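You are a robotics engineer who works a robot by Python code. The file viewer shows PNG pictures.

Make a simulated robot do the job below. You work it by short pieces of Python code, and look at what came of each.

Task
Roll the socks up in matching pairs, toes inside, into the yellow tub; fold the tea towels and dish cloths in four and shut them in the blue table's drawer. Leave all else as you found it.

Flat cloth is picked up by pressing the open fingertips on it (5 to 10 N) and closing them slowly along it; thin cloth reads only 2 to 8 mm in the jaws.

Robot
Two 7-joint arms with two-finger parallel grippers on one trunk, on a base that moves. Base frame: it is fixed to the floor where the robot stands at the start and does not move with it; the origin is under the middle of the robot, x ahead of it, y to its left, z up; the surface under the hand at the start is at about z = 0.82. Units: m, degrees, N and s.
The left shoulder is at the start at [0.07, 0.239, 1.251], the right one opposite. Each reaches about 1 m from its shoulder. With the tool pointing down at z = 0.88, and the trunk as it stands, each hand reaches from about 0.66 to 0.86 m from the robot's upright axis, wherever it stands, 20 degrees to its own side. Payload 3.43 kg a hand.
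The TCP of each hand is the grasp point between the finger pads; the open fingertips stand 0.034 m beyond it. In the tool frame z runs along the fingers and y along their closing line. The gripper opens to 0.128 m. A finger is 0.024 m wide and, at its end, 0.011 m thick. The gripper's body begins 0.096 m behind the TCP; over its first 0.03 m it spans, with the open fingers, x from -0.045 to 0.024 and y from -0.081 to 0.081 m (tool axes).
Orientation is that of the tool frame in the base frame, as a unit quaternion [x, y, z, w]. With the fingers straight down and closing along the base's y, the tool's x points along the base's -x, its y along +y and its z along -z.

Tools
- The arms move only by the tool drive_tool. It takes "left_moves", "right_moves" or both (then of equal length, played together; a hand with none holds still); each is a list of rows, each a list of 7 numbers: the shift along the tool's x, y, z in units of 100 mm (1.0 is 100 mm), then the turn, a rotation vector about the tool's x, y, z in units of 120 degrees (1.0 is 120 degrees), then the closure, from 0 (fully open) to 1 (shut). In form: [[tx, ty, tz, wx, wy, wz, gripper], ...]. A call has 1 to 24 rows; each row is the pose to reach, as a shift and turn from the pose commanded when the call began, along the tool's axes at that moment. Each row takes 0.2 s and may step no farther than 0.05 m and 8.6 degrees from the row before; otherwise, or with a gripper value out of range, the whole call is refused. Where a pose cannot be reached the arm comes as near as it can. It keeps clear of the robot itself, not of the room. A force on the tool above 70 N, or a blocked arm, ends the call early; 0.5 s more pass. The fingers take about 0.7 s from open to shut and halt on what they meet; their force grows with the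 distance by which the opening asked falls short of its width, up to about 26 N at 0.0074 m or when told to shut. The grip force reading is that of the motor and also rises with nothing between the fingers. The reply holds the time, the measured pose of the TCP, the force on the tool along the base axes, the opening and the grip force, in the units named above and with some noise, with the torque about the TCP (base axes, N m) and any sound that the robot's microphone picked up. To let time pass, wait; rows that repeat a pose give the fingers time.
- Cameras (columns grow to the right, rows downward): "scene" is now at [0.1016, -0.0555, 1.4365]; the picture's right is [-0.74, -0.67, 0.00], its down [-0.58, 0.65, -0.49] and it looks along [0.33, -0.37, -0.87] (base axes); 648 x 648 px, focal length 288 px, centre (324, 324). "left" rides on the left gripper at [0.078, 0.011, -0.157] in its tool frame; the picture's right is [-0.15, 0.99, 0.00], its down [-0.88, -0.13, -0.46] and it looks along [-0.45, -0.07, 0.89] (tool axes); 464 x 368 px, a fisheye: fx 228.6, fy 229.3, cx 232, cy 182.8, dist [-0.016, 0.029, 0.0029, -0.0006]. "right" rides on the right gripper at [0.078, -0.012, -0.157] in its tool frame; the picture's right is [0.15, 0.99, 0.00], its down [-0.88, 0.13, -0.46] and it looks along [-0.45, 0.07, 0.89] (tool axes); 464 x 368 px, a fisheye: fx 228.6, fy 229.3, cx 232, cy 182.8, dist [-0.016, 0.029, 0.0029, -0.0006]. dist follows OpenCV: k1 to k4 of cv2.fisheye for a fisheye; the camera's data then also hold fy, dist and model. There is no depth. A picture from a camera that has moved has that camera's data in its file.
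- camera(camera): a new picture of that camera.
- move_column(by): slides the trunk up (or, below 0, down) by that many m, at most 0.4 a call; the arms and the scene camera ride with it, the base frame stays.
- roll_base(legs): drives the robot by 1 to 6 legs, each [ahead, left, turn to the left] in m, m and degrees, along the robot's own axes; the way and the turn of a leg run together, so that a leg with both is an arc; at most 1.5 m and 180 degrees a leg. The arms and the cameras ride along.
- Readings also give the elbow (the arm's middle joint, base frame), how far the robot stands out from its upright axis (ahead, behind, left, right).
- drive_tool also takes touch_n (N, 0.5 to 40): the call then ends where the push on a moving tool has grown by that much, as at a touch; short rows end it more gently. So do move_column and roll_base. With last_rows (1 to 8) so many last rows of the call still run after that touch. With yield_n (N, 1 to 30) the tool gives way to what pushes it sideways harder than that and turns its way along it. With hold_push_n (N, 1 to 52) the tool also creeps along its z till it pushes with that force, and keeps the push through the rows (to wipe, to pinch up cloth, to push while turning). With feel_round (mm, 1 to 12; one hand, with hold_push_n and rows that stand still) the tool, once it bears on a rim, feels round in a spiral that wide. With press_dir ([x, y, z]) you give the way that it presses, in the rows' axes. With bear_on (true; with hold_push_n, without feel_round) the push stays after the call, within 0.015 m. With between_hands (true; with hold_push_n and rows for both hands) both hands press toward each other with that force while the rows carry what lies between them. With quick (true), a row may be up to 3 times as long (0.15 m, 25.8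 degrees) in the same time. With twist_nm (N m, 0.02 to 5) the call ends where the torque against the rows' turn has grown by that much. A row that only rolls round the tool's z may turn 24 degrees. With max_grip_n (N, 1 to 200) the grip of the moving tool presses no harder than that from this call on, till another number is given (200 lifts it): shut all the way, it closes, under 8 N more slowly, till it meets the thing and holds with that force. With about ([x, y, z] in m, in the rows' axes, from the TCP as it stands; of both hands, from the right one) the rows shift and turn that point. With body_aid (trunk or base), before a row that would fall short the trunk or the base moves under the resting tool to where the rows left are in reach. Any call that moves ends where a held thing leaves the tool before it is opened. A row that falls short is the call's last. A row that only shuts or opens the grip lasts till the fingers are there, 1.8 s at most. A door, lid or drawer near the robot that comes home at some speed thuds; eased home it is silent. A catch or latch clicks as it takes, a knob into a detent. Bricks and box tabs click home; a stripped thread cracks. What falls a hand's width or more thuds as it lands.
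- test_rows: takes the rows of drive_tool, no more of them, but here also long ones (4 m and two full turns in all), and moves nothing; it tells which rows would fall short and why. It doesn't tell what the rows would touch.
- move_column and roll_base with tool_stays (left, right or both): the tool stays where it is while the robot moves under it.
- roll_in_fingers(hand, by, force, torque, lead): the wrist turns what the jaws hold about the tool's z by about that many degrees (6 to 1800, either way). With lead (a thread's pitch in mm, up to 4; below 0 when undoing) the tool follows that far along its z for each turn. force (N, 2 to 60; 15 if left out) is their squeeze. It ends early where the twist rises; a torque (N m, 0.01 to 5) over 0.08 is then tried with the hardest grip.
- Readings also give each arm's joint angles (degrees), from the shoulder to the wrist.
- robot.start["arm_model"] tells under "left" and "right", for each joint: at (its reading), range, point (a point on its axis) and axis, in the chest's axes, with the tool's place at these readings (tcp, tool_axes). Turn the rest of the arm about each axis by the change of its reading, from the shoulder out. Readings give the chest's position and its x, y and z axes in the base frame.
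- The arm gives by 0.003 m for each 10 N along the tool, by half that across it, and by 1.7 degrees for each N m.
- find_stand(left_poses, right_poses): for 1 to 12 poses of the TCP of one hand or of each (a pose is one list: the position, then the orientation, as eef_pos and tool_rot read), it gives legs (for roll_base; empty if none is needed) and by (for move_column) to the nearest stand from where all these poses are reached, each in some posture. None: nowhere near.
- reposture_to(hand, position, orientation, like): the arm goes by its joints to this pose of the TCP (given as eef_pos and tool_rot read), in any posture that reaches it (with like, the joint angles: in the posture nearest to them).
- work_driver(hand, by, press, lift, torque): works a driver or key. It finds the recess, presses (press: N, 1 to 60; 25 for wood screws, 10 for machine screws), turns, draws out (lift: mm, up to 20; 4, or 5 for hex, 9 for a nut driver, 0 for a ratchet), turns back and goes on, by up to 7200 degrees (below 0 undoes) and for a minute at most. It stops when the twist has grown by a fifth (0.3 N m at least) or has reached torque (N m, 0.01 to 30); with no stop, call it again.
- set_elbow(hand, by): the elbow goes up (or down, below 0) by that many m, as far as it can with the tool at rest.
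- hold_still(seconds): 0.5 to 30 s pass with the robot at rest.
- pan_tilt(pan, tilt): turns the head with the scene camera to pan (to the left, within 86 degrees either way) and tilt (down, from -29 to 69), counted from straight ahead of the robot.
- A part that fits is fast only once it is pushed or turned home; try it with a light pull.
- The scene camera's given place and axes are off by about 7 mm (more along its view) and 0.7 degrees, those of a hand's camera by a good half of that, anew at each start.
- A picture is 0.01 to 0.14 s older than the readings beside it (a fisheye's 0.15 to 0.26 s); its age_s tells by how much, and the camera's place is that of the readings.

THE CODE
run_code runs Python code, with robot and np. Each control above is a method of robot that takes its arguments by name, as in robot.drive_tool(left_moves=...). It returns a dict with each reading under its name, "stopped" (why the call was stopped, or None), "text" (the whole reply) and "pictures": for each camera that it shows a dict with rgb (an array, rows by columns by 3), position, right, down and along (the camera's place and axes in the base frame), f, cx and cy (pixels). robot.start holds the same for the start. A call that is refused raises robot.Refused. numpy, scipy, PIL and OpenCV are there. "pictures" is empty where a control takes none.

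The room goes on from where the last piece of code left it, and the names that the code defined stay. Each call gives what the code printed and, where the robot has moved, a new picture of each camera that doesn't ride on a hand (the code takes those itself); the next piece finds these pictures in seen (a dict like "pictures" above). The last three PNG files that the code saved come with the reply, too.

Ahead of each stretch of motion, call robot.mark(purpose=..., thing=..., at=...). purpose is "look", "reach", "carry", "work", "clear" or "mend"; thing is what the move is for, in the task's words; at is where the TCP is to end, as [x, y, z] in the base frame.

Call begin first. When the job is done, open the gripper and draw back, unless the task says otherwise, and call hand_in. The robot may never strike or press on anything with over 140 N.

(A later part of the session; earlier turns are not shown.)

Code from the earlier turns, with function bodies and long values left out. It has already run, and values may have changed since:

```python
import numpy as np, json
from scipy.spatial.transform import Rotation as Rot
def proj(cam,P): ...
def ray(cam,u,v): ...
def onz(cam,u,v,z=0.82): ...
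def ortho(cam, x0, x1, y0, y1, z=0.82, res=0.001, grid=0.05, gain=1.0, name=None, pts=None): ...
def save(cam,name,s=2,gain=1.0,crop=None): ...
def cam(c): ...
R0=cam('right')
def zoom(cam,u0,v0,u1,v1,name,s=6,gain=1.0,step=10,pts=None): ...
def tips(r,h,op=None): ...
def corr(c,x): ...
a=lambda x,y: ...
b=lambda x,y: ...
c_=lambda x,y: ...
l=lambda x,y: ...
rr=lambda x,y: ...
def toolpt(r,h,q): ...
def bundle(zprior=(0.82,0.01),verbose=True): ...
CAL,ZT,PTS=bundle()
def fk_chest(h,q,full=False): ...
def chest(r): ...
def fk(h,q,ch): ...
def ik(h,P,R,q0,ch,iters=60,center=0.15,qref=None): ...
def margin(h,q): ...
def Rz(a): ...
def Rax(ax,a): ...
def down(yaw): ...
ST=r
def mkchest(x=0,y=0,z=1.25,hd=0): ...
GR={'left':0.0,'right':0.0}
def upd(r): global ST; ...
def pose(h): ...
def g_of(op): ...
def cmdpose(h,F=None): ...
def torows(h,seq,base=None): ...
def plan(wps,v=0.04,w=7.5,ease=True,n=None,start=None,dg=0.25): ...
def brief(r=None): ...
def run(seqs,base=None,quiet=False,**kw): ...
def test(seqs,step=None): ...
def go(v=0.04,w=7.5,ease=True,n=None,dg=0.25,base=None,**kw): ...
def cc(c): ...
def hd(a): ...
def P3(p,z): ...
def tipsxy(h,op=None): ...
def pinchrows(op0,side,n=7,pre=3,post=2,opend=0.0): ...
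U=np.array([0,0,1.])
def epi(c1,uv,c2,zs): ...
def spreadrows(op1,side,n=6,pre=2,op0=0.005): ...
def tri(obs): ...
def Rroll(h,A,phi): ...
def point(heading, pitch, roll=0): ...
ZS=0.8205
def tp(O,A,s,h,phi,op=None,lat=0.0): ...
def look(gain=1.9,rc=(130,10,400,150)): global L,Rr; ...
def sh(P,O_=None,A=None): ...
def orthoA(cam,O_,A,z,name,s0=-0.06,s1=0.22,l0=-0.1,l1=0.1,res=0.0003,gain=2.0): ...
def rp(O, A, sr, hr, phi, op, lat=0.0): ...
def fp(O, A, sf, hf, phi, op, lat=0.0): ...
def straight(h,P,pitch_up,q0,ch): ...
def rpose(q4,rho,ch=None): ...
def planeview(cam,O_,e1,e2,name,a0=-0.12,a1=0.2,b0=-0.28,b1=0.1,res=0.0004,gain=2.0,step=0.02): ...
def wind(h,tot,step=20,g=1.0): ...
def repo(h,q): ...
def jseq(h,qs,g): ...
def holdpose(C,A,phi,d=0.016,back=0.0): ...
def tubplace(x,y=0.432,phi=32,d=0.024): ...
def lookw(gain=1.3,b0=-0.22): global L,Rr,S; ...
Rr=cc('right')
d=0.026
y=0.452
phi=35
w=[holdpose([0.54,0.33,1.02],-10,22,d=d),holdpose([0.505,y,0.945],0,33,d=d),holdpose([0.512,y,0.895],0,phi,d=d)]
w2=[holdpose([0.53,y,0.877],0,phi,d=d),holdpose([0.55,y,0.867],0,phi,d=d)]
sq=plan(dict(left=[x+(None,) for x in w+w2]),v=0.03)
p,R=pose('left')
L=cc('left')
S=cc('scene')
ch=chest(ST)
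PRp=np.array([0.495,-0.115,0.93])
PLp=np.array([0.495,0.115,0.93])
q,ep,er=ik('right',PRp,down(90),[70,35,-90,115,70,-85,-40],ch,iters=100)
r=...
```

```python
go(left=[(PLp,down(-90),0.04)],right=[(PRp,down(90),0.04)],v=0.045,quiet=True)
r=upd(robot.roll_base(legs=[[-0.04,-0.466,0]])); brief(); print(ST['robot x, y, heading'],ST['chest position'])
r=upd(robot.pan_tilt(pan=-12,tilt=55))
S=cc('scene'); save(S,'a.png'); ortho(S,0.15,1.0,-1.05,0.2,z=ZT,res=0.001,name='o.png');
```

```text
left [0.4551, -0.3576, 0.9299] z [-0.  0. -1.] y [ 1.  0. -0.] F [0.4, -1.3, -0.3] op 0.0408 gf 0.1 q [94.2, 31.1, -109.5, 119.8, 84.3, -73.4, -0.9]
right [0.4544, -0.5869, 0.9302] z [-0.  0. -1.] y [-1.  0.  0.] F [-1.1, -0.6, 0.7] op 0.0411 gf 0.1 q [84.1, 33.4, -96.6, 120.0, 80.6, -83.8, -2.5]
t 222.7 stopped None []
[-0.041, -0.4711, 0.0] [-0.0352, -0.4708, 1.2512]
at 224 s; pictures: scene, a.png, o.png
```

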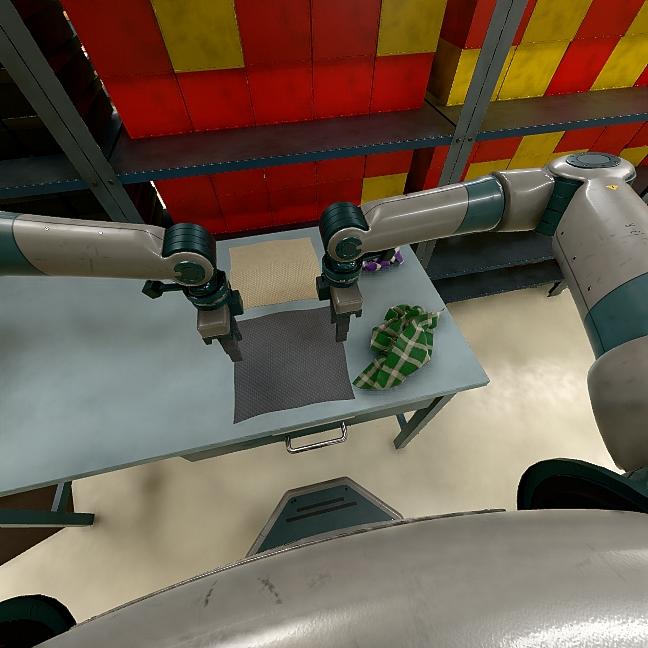

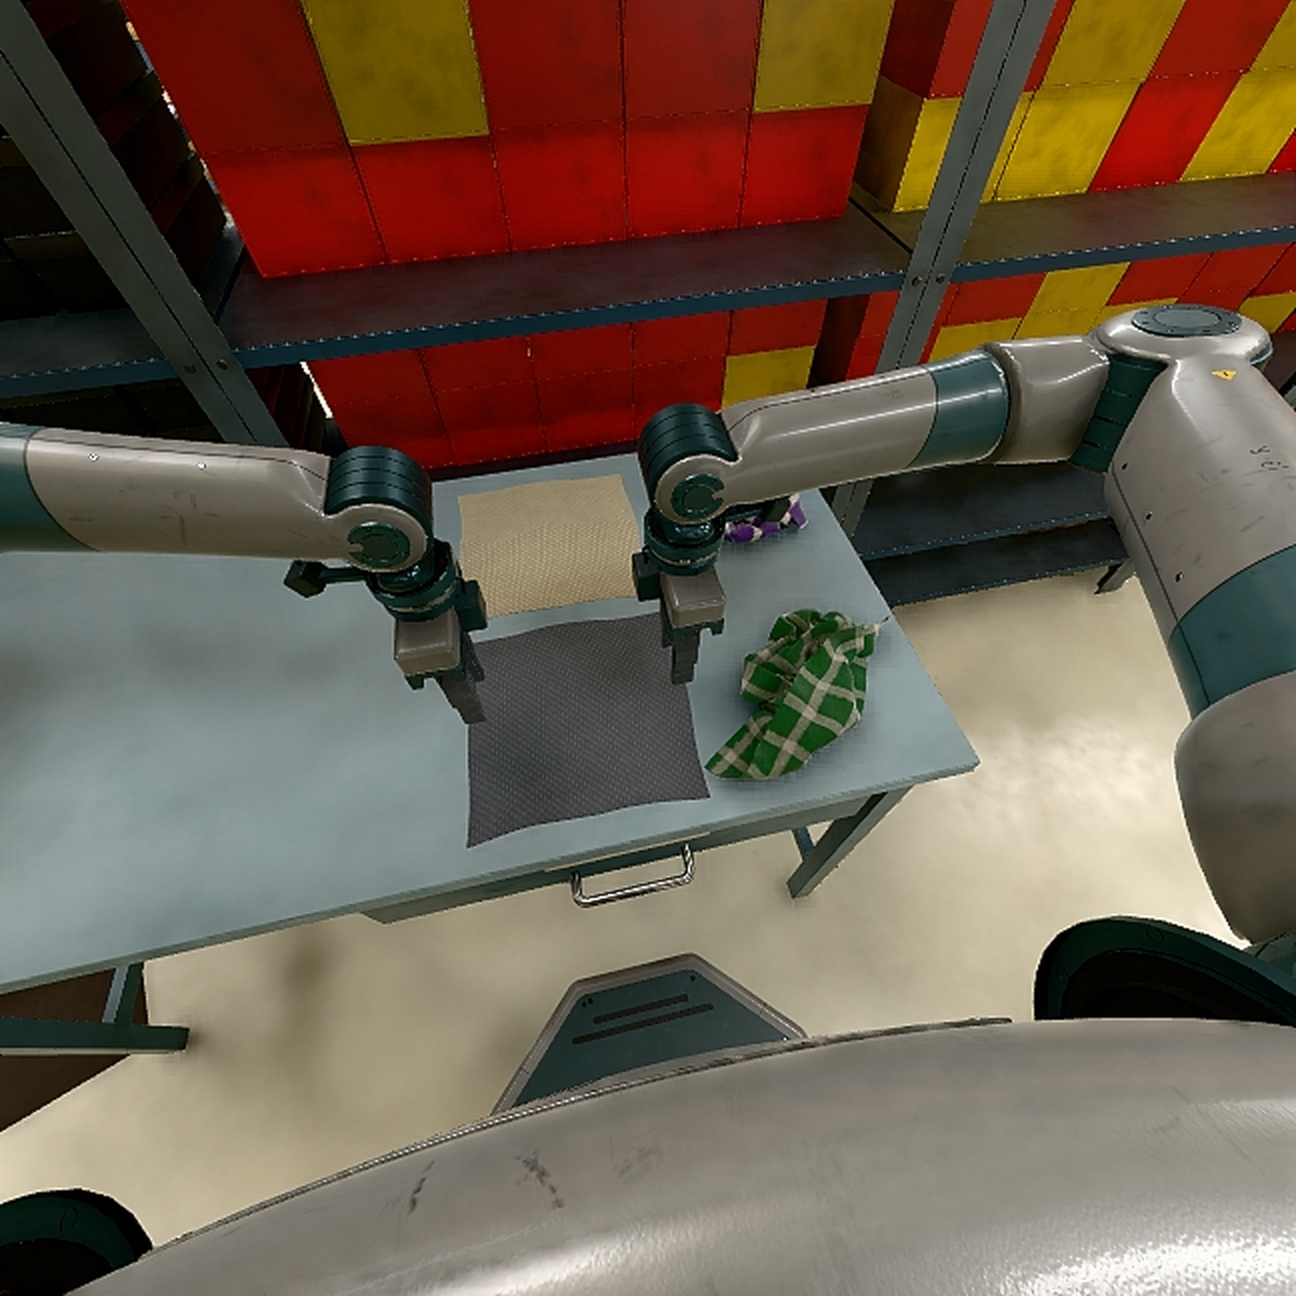

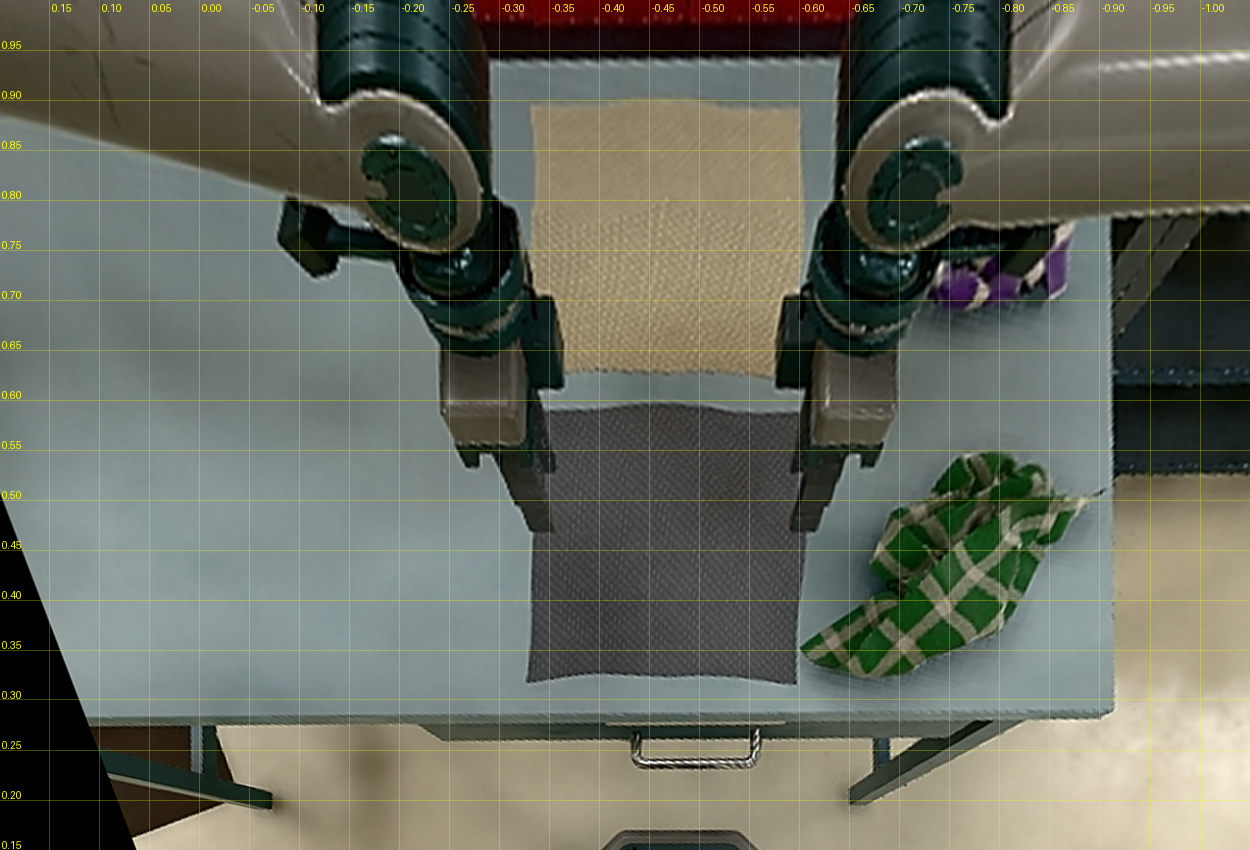

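```python
RL=down(-90); RR=down(90)
def pinch2(pl,pr,Rl,Rr_,op,thing,sl=0,sr=0,z=0.8565,F=7,n=5):
    wps={}
    if pl is not None: wps['left']=[(P3(pl,z+0.012),Rl,op),(P3(pl,z),Rl,op)]
    if pr is not None: wps['right']=[(P3(pr,z+0.012),Rr_,op),(P3(pr,z),Rr_,op)]
    at=list(P3(pl if pl is not None else pr,z))
    robot.mark(purpose="reach", thing=thing, at=at)
    run(plan(wps,v=0.022),quiet=True)
    robot.mark(purpose="work", thing=thing, at=at)
    a={}
    if pl is not None: a['left_moves']=pinchrows(op,sl,n=n,pre=4); GR['left']=1.
    if pr is not None: a['right_moves']=pinchrows(op,sr,n=n,pre=4); GR['right']=1.
    r=upd(robot.drive_tool(hold_push_n=F,**a)); brief(); return r
def look2(gain=1.4):
    global L,Rr,S
    L=cc('left'); save(L,'l.png',gain=gain); Rr=cc('right'); save(Rr,'r.png',gain=gain); S=cc('scene')
pinch2([0.455,-0.354],[0.454,-0.585],RL,RR,0.04,"grey dish cloth"); look2()
```

```text
left [0.4554, -0.354, 0.8557] z [ 0.  0. -1.] y [1. 0. 0.] F [-0.7, -1.0, 7.8] op 0.0024 gf 23.2 q [86.7, 30.6, -112.4, 116.2, 75.9, -69.8, -1.2]
right [0.4534, -0.5844, 0.8553] z [ 0.  0. -1.] y [-1.  0.  0.] F [-0.7, 0.3, 6.2] op 0.0024 gf 25.1 q [77.1, 31.9, -99.9, 116.0, 72.4, -80.0, -3.3]
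t 229.7 stopped None ['left_mean force: [-0.4, -0.68, 6.76]', 'right_mean force: [-0.83, -0.3, 6.27]', "left joints allow a turn about the tool's z of: [170.0, -180.0]", "right joints allow a turn about the tool's z of: [190.0, -170.0]"]
at 230 s; pictures: scene, l.png, r.png
```

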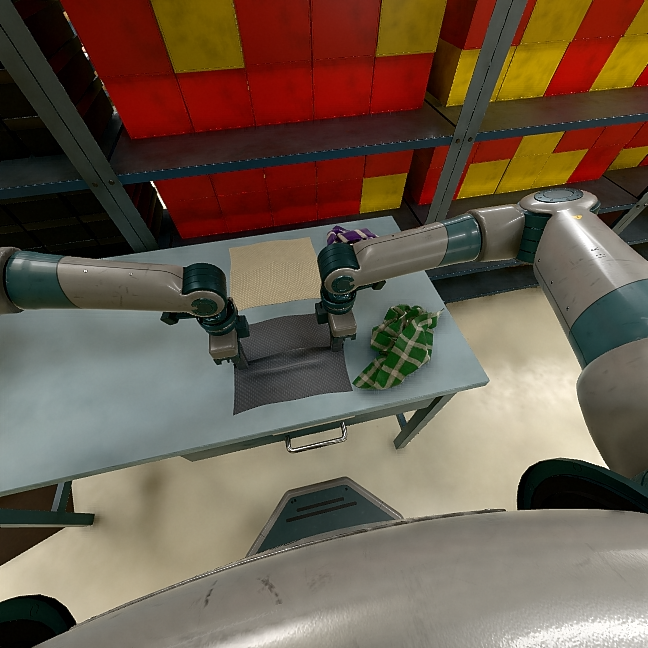

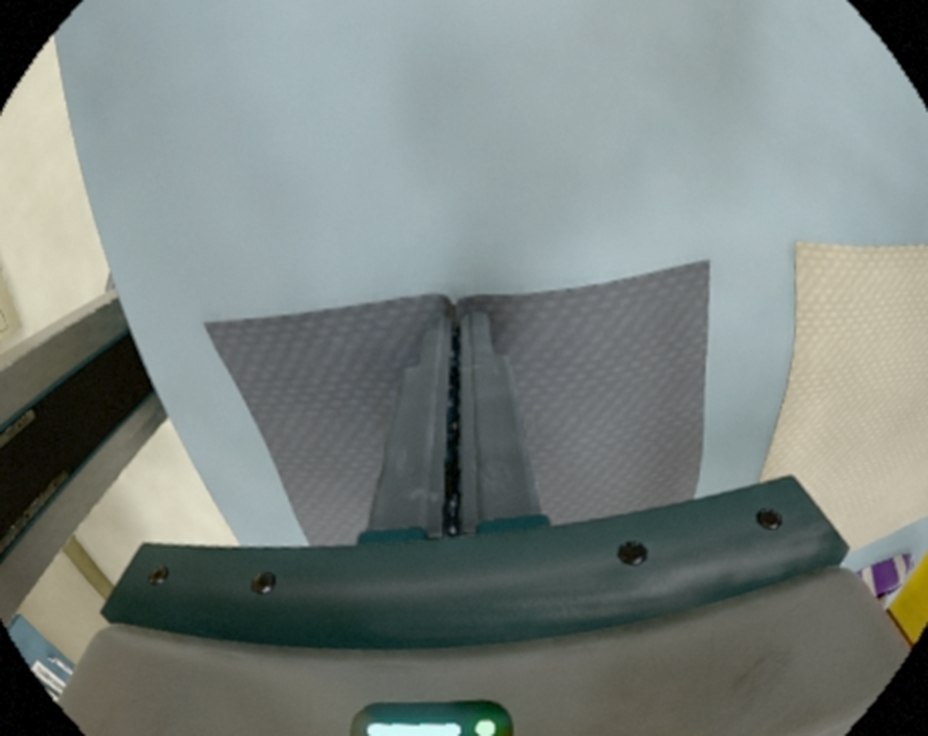

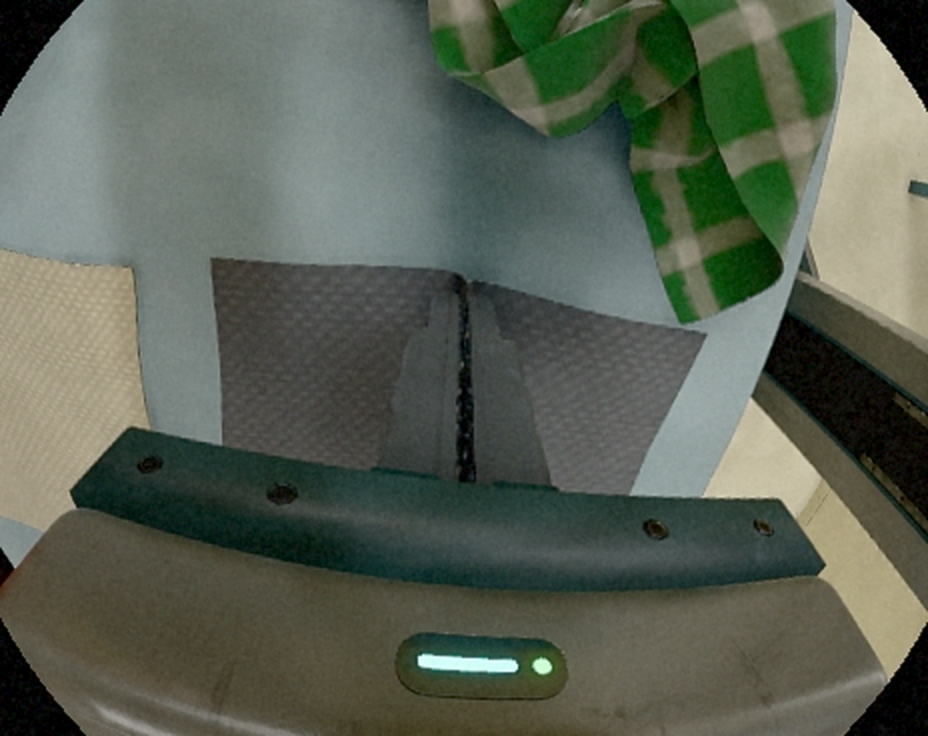

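```python
def tq(h,x,y,hh,phi,op=None,A=0):
    R=Rroll(h,A,phi); return (np.array([x,y,ZS+hh])-0.034*R[:,2],R,op)
YL,YR=pose('left')[0][1]+0.001,pose('right')[0][1]-0.001
def pair(pts): return dict(left=[tq('left',x,YL,hh,ph,op) for x,hh,ph,op in pts],right=[tq('right',x,YR,hh,ph,op) for x,hh,ph,op in pts])
def bases(): return {h:cmdpose(h,ST[h+'_ft_force']) for h in ('left','right')}
up=[(0.45,0.06,0,None),(0.42,0.13,5,None),(0.365,0.14,12,None)]
dn=[(0.39,0.105,20,None),(0.445,0.05,33,None),(0.50,0.012,42,None)]
test(plan(pair(up+dn),v=0.03))
robot.mark(purpose="work", thing="grey dish cloth", at=list(tq('left',0.50,YL,0.012,42)[0]))
run(plan(pair(up),v=0.03),base=bases()); look2(); zoom(S,200,260,420,440,'a.png',s=5,gain=1.5,step=0)
```

```text
15 rows: every row is in reach
left [0.3722, -0.3525, 0.9942] z [-0.21 -0.   -0.98] y [ 0.98 -0.   -0.21] F [-0.2, -2.0, -0.2] op 0.0024 gf 23.2 q [98.2, 33.8, -104.4, 127.5, 101.5, -77.6, 0.3]
right [0.3725, -0.5854, 0.9938] z [-0.21 -0.   -0.98] y [-0.98  0.    0.21] F [-0.5, 1.3, 0.3] op 0.0024 gf 25.0 q [87.5, 33.6, -91.4, 126.9, 98.5, -88.5, 3.1]
t 231.9 stopped None ["left joints allow a turn about the tool's z of: [170.0, -190.0]", "right joints allow a turn about the tool's z of: [170.0, -170.0]"]
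at 234 s; pictures: scene, l.png, r.png, a.png
```

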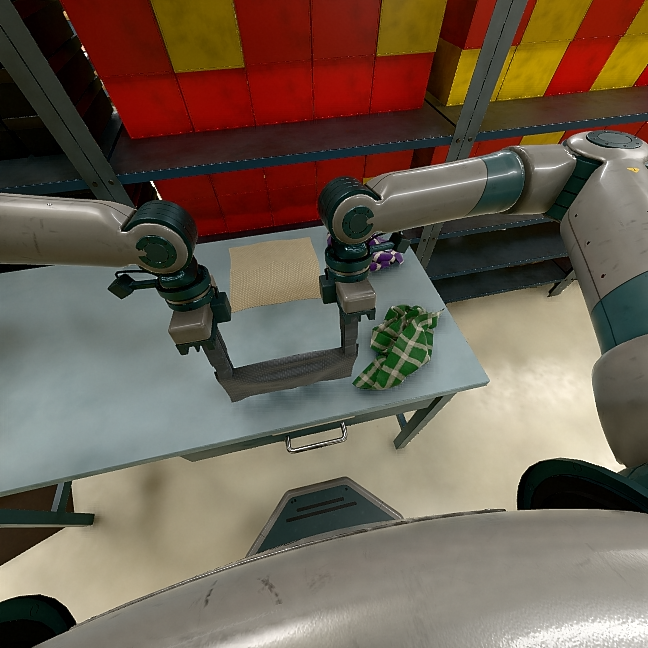

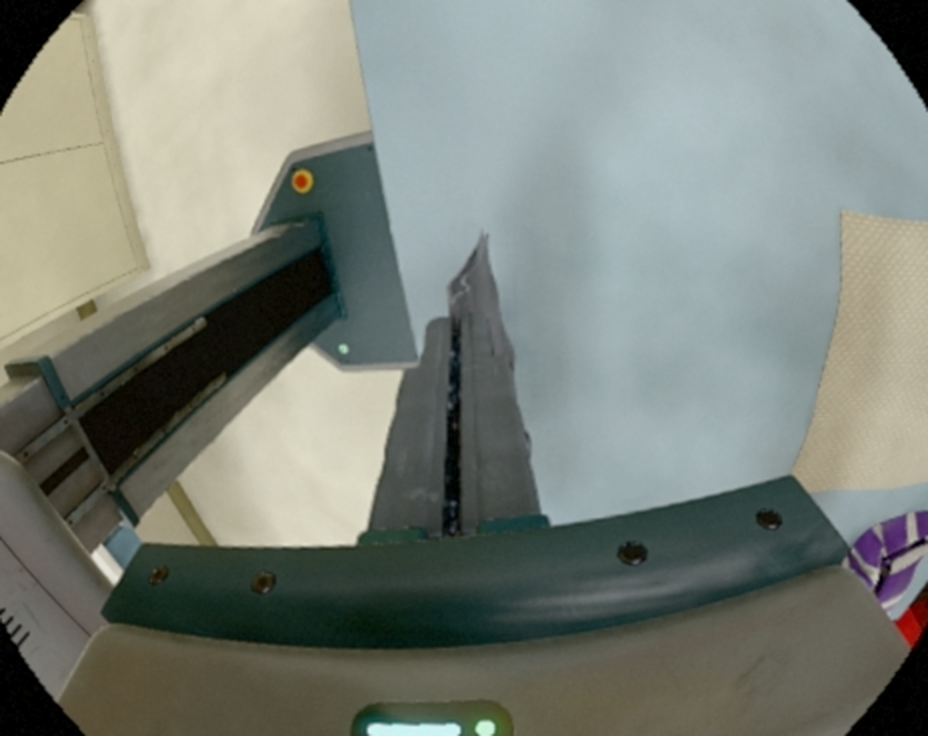

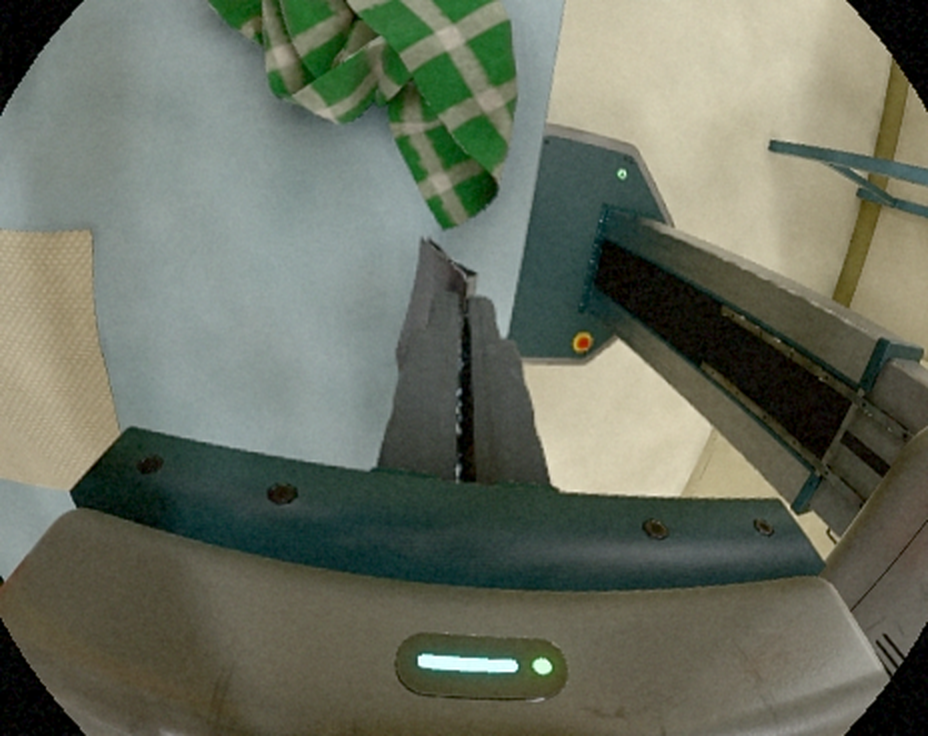

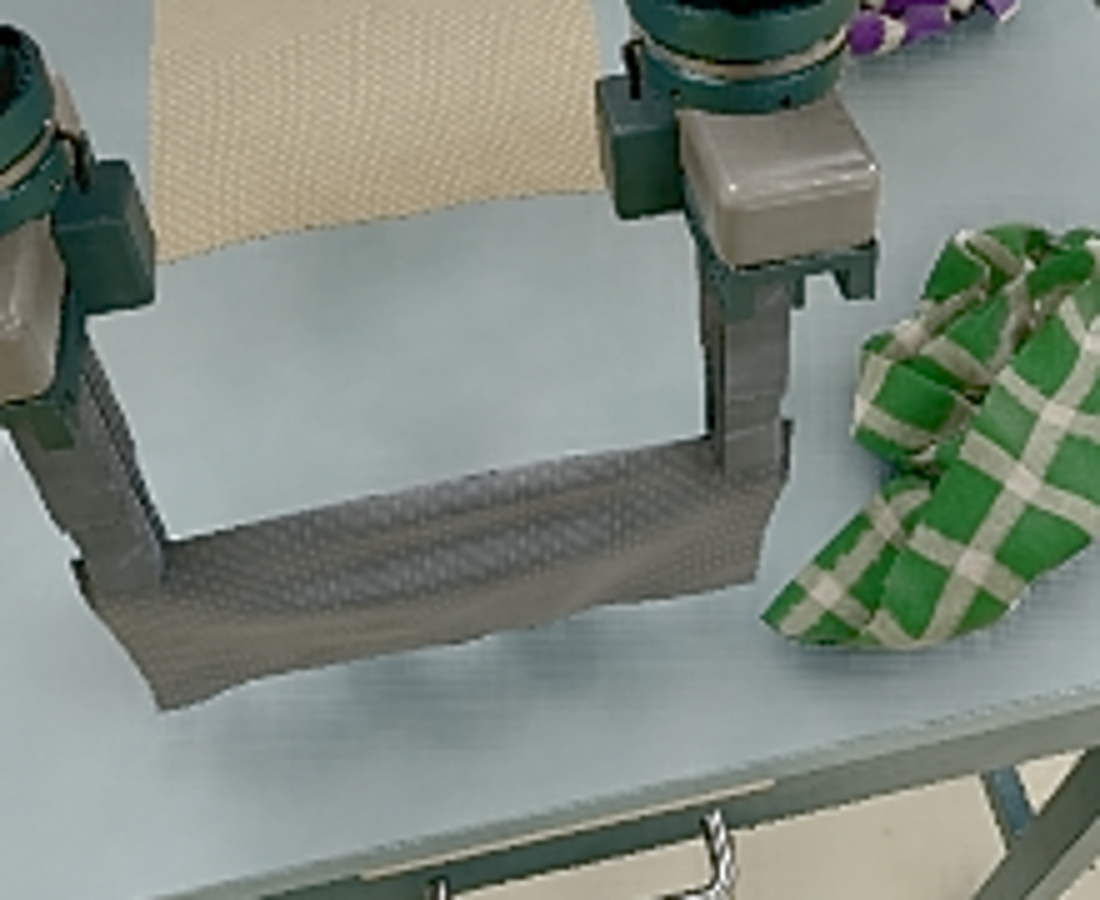

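```python
run(plan(pair(dn),v=0.022))
robot.mark(purpose="clear", thing="grey dish cloth", at=[0.60,YL,0.93])
run(plan(pair([(0.502,0.018,42,0.018),(0.535,0.04,38,0.022),(0.60,0.085,10,0.04)]),v=0.03,dg=0.08))
look2(); ortho(S,0.27,0.95,-0.8,-0.15,z=ZT,res=0.0007,name='o.png',gain=1.4);
```

```text
left [0.5218, -0.3526, 0.8569] z [-0.67  0.   -0.74] y [ 0.74  0.   -0.67] F [-0.3, 0.1, 0.0] op 0.0024 gf 22.7 q [78.7, 16.2, -105.7, 62.0, 118.9, -98.3, -46.1]
right [0.5229, -0.5848, 0.8577] z [-0.67 -0.   -0.74] y [-0.74 -0.    0.67] F [-2.7, -0.7, 1.4] op 0.0024 gf 25.2 q [74.0, 16.1, -95.1, 61.4, 110.8, -103.6, -43.5]
t 236.4 stopped None ["left joints allow a turn about the tool's z of: [130.0, -230.0]", "right joints allow a turn about the tool's z of: [230.0, -130.0]"]
left [0.6067, -0.3534, 0.9395] z [-0.18 -0.   -0.98] y [ 0.98 -0.   -0.18] F [0.1, -0.7, -0.4] op 0.0402 gf 0.0 q [91.8, 22.8, -105.4, 80.4, 102.6, -81.2, -35.0]
right [0.6059, -0.5856, 0.9388] z [-0.17 -0.   -0.98] y [-0.98  0.    0.17] F [-0.3, -0.3, 1.4] op 0.0405 gf 0.2 q [85.4, 23.0, -94.4, 80.3, 95.0, -88.5, -32.7]
t 239.1 stopped None ["left joints allow a turn about the tool's z of: [130.0, -220.0]", "right joints allow a turn about the tool's z of: [210.0, -130.0]"]
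at 239 s; pictures: scene, l.png, r.png, o.png
```

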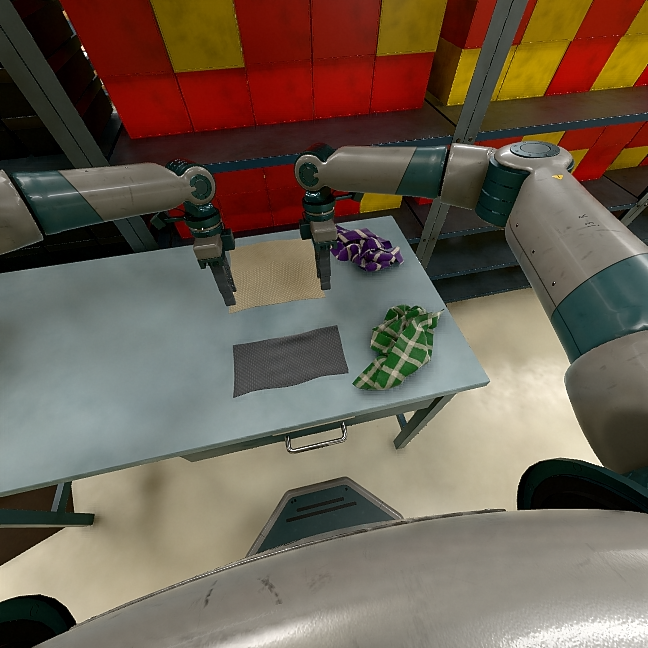

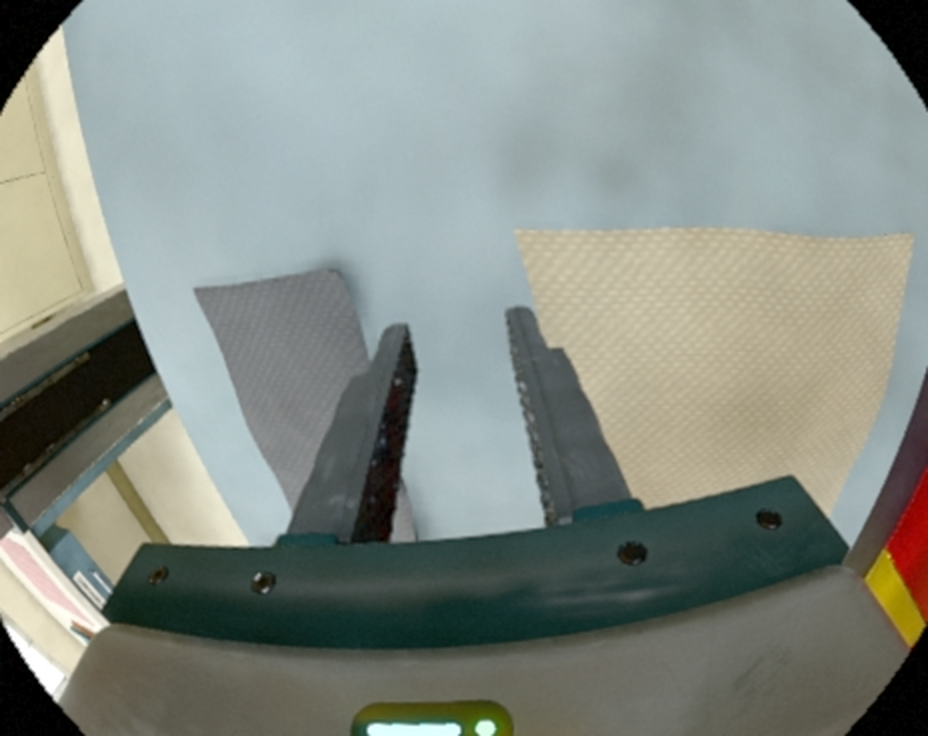

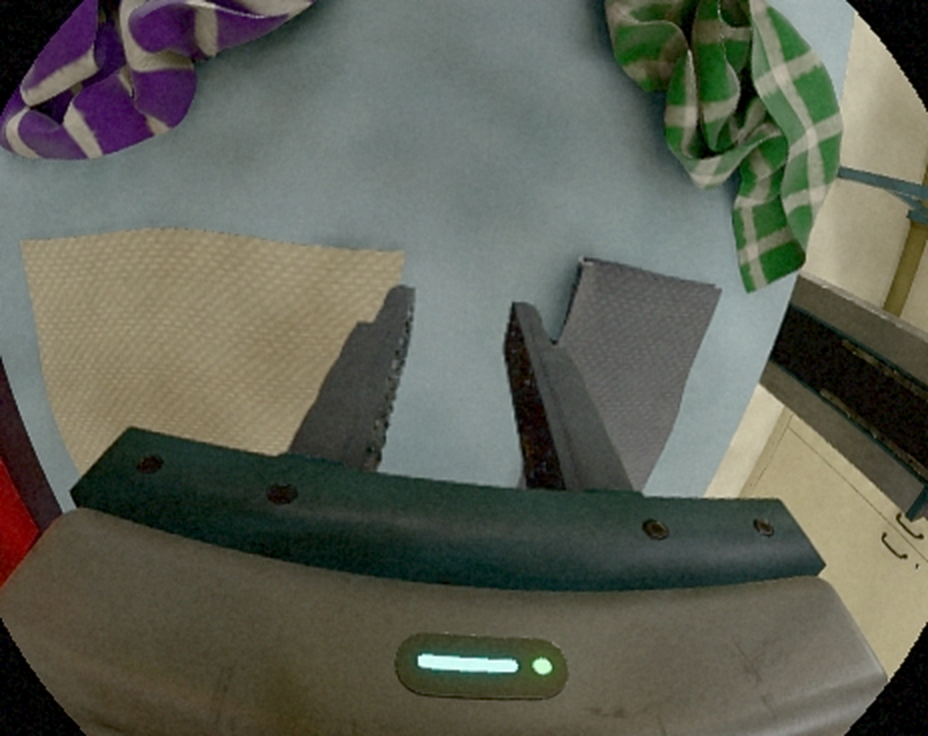

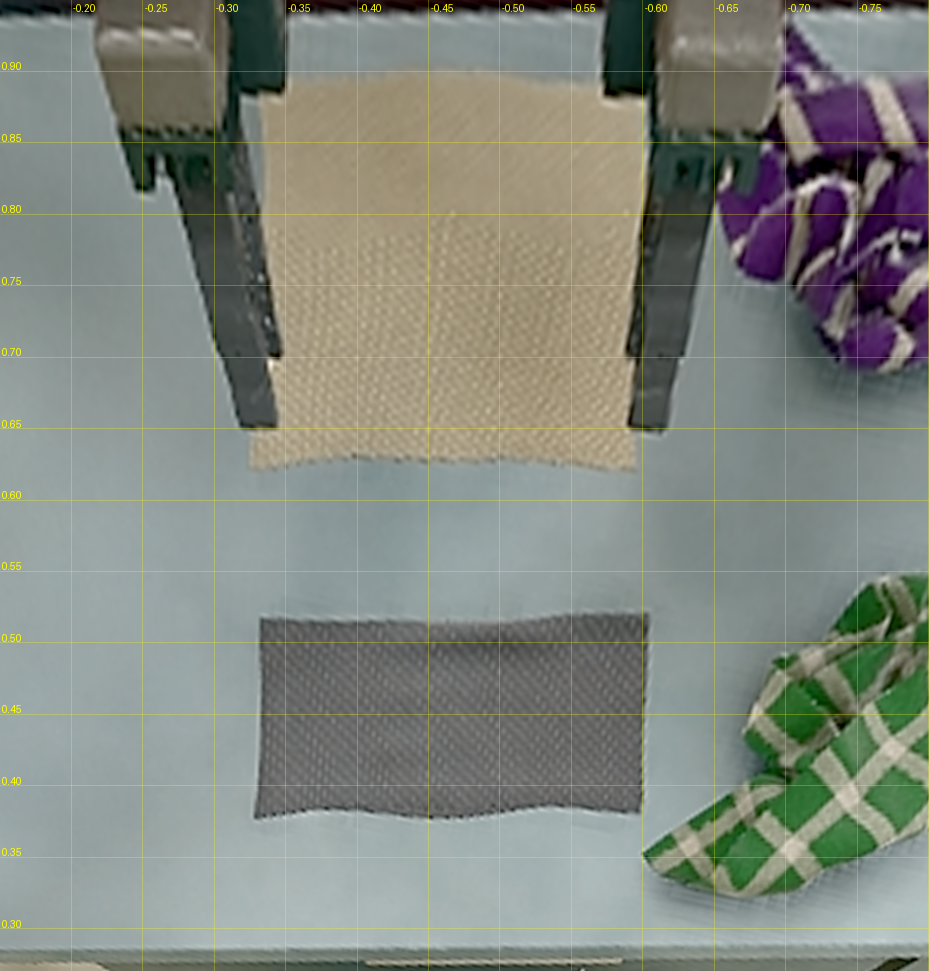

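```python
YL,YR=-0.353,-0.585
pre=[(0.74,0.06,0,0.04),(0.759,0.02,0,0.04)]
up=[(0.755,0.06,-3,None),(0.74,0.13,-8,None),(0.715,0.14,-12,None)]
dn=[(0.685,0.105,-20,None),(0.63,0.05,-33,None),(0.572,0.012,-42,None)]
r=test(plan(pair(pre+[(0.759,0.0,0,0.04)]+up+dn),v=0.03))
if 'fall short' not in r['text']:
    robot.mark(purpose="reach", thing="beige dish cloth", at=[0.759,YL,0.856])
    run(plan(pair(pre),v=0.04),quiet=True)
    pinch2([0.759,YL],[0.758,YR],RL,RR,0.04,"beige dish cloth"); look2()
```

```text
21 rows: every row is in reach
left [0.7584, -0.3528, 0.8555] z [ 0.01  0.   -1.  ] y [1.   0.   0.01] F [1.8, -1.1, 6.7] op 0.0024 gf 24.2 q [81.5, 5.9, -104.2, 35.3, 96.9, -74.1, -60.1]
right [0.7578, -0.5843, 0.8553] z [-0.    0.01 -1.  ] y [-1. -0. -0.] F [-0.6, -0.2, 7.7] op 0.0024 gf 24.2 q [78.8, 5.0, -94.0, 33.6, 88.0, -77.6, -61.0]
t 246.4 stopped None ['left_mean force: [0.4, -1.53, 6.57]', 'right_mean force: [-0.24, -0.04, 6.16]', "left joints allow a turn about the tool's z of: [110.0, -230.0]", "right joints allow a turn about the tool's z of: [230.0, -110.0]"]
at 246 s; pictures: scene, l.png, r.png
```

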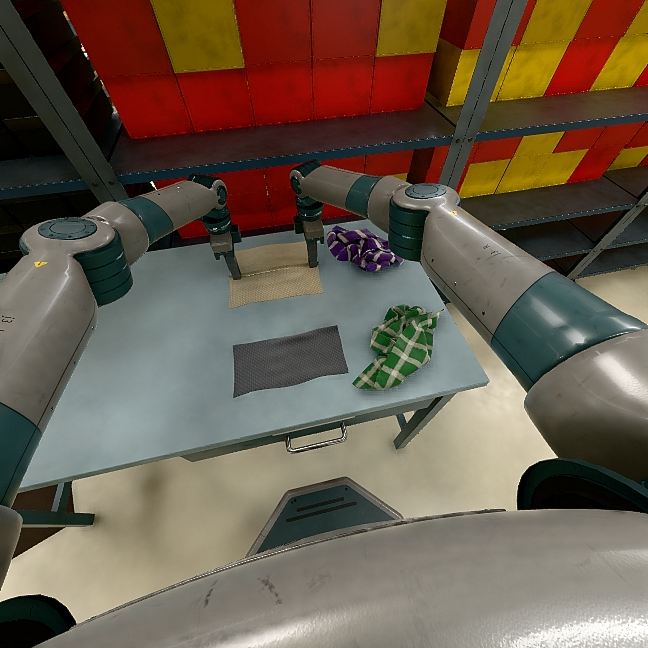

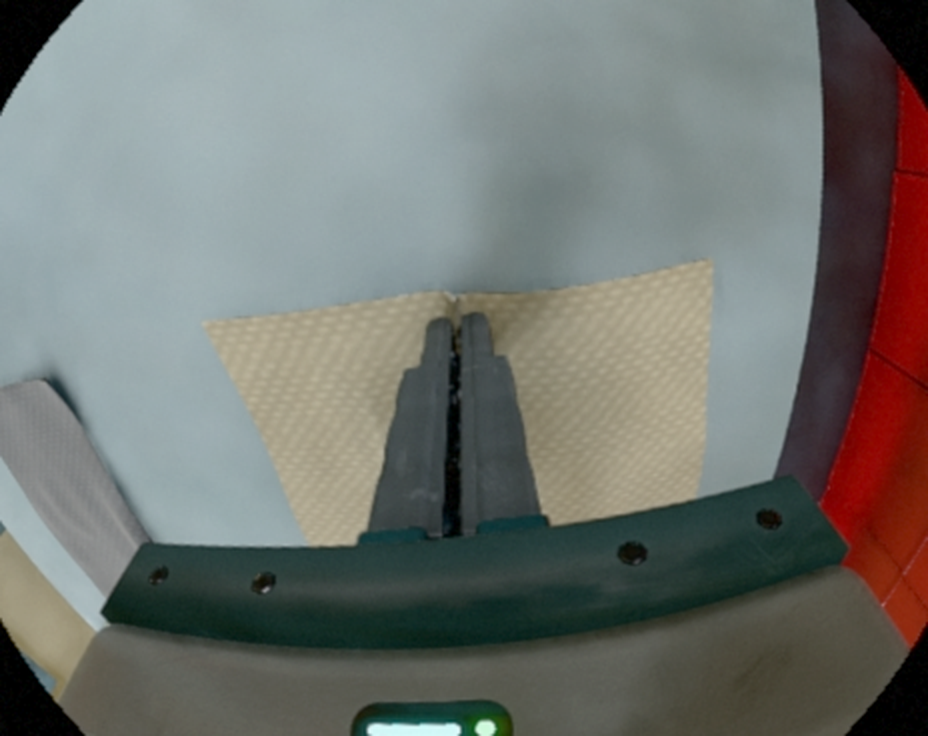

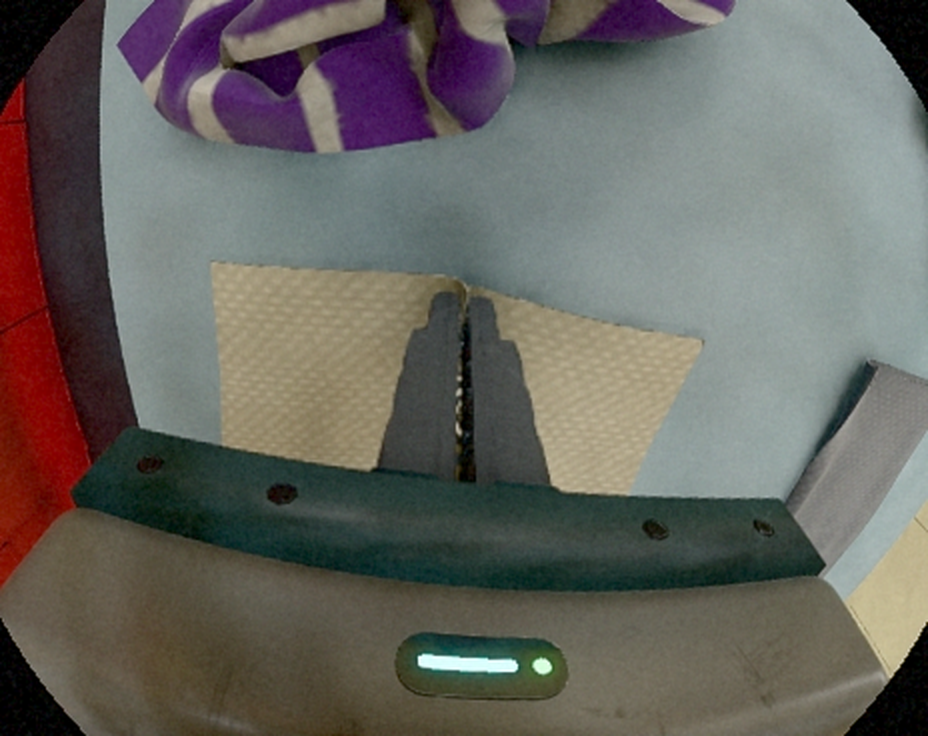

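```python
YL,YR=-0.3525,-0.586
robot.mark(purpose="work", thing="beige dish cloth", at=list(tq('left',0.572,YL,0.012,-42)[0]))
run(plan(pair(up),v=0.03),base=bases(),quiet=True)
run(plan(pair(dn),v=0.022))
robot.mark(purpose="clear", thing="beige dish cloth", at=[0.50,YL,0.95])
run(plan(pair([(0.570,0.018,-42,0.018),(0.538,0.04,-38,0.022),(0.50,0.10,-10,0.04)]),v=0.03,dg=0.08))
look2(); ortho(S,0.27,0.95,-0.95,-0.25,z=ZT,res=0.0007,name='o.png',gain=1.4);
```

```text
left [0.5496, -0.352, 0.8582] z [ 0.67 -0.   -0.74] y [ 0.74 -0.    0.67] F [1.2, -6.9, 0.5] op 0.0024 gf 24.7 q [81.7, 29.7, -118.9, 122.2, 22.2, -79.1, 22.4]
right [0.5493, -0.5864, 0.8579] z [ 0.67  0.   -0.74] y [-0.74 -0.   -0.67] F [-0.4, 5.4, 1.4] op 0.0024 gf 24.6 q [73.2, 31.5, -108.1, 121.8, 20.5, -83.5, 13.8]
t 251.4 stopped None ["left joints allow a turn about the tool's z of: [220.0, -250.0]", "right joints allow a turn about the tool's z of: [250.0, -220.0]"]
left [0.4941, -0.3517, 0.9525] z [ 0.18  0.   -0.98] y [ 0.98 -0.    0.18] F [0.6, -2.0, 0.1] op 0.0381 gf 0.0 q [96.1, 32.5, -109.0, 121.6, 74.9, -74.0, 1.9]
right [0.4947, -0.5858, 0.9526] z [ 0.17 -0.01 -0.98] y [-0.98  0.   -0.17] F [-0.2, 0.5, 1.2] op 0.0405 gf 0.1 q [85.8, 32.8, -95.8, 120.6, 72.4, -85.1, -0.8]
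t 254.9 stopped None ["left joints allow a turn about the tool's z of: [180.0, -180.0]", "right joints allow a turn about the tool's z of: [180.0, -170.0]"]
at 255 s; pictures: scene, l.png, r.png, o.png
```

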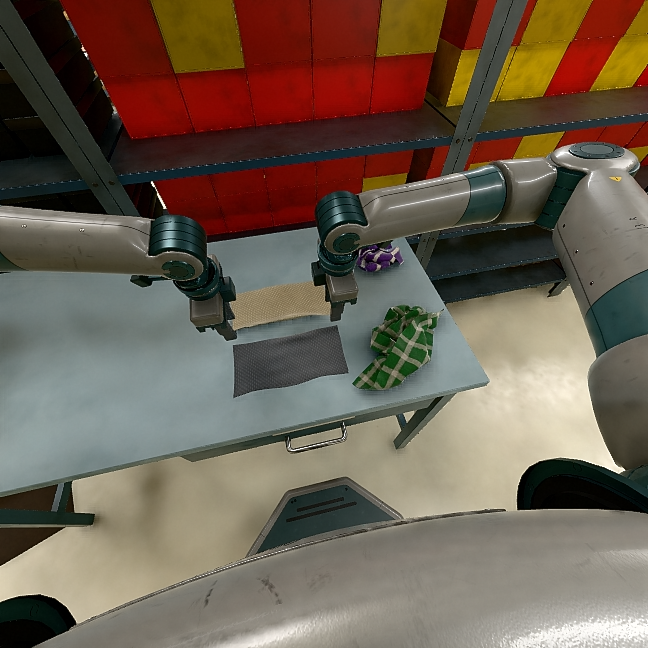

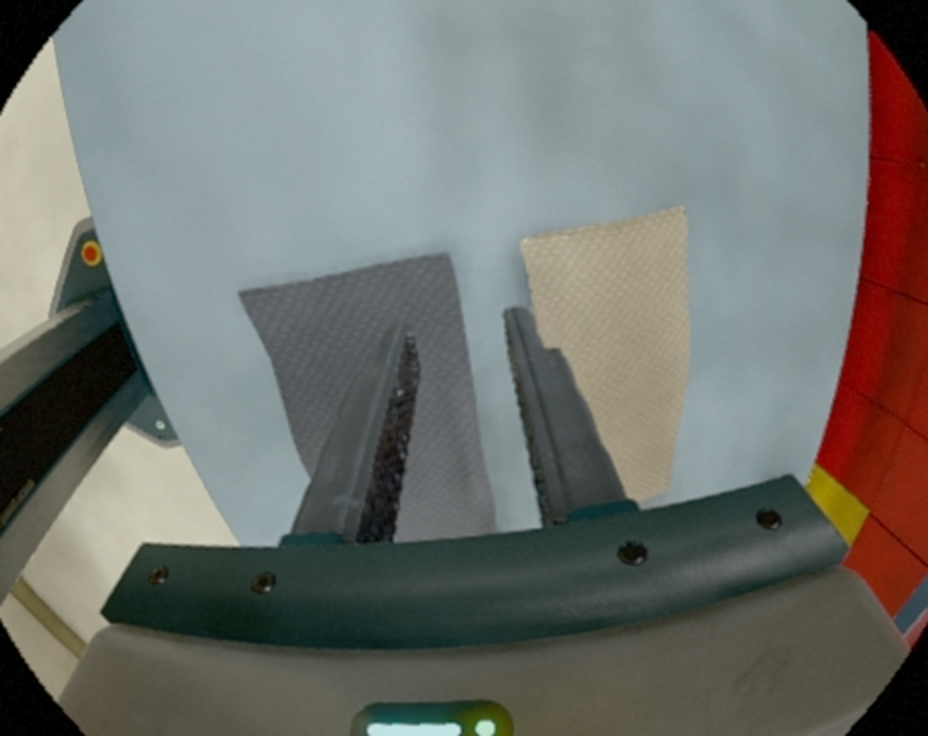

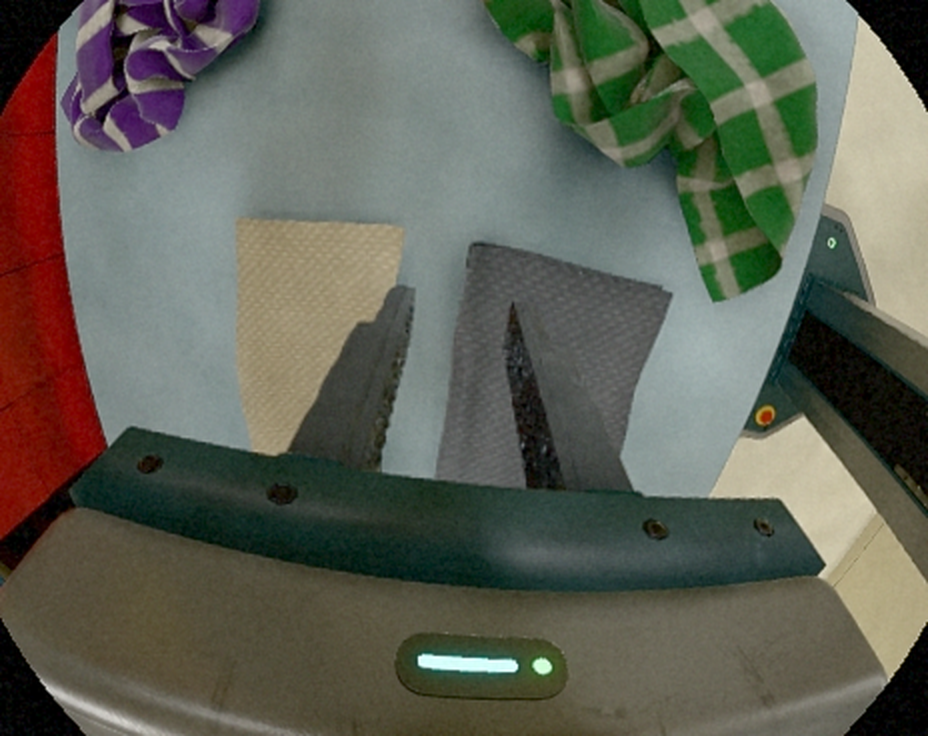

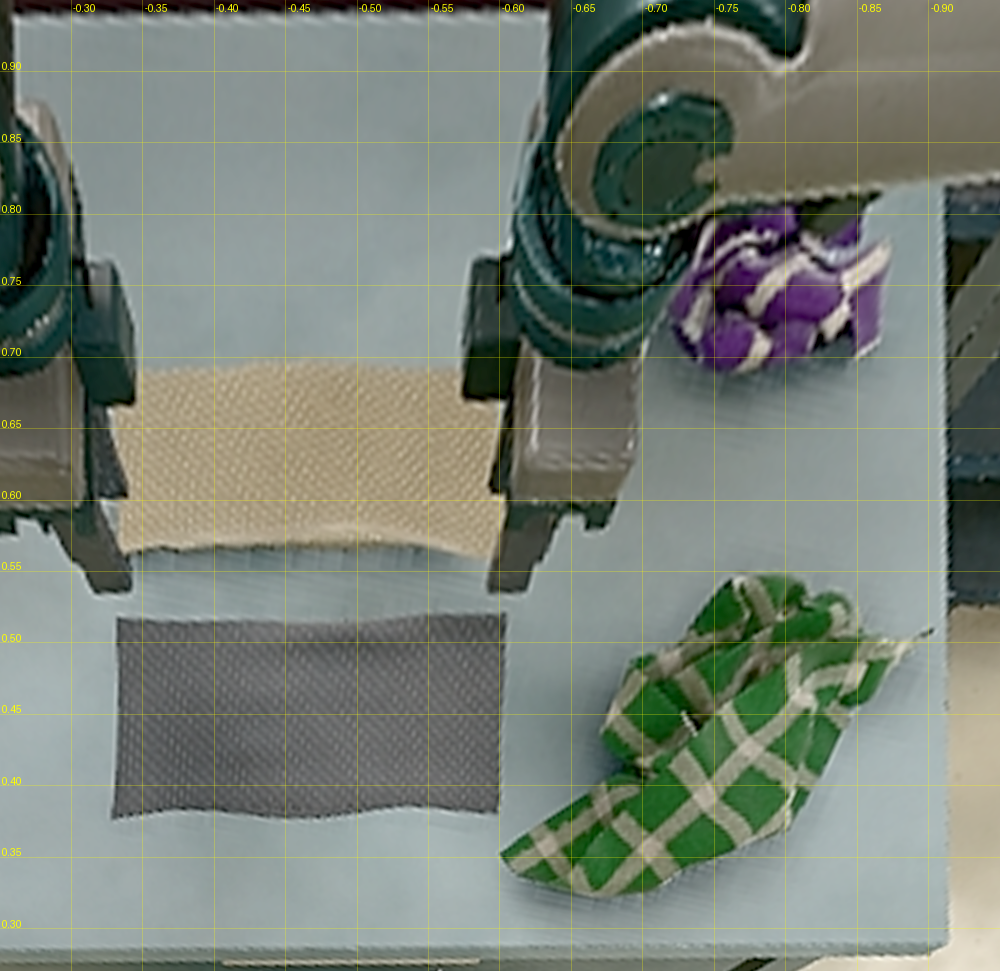

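```python
SG1=S; RG1=Rr
zoom(S,345,295,455,400,'a.png',s=10,gain=1.3,step=10)
zoom(Rr,230,0,420,165,'r.png',s=6,gain=1.3,step=0)
zoom(R0,0,110,110,250,'b.png',s=7,gain=1.3,step=0)
```

```text
at 255 s; pictures: a.png, r.png, b.png
```

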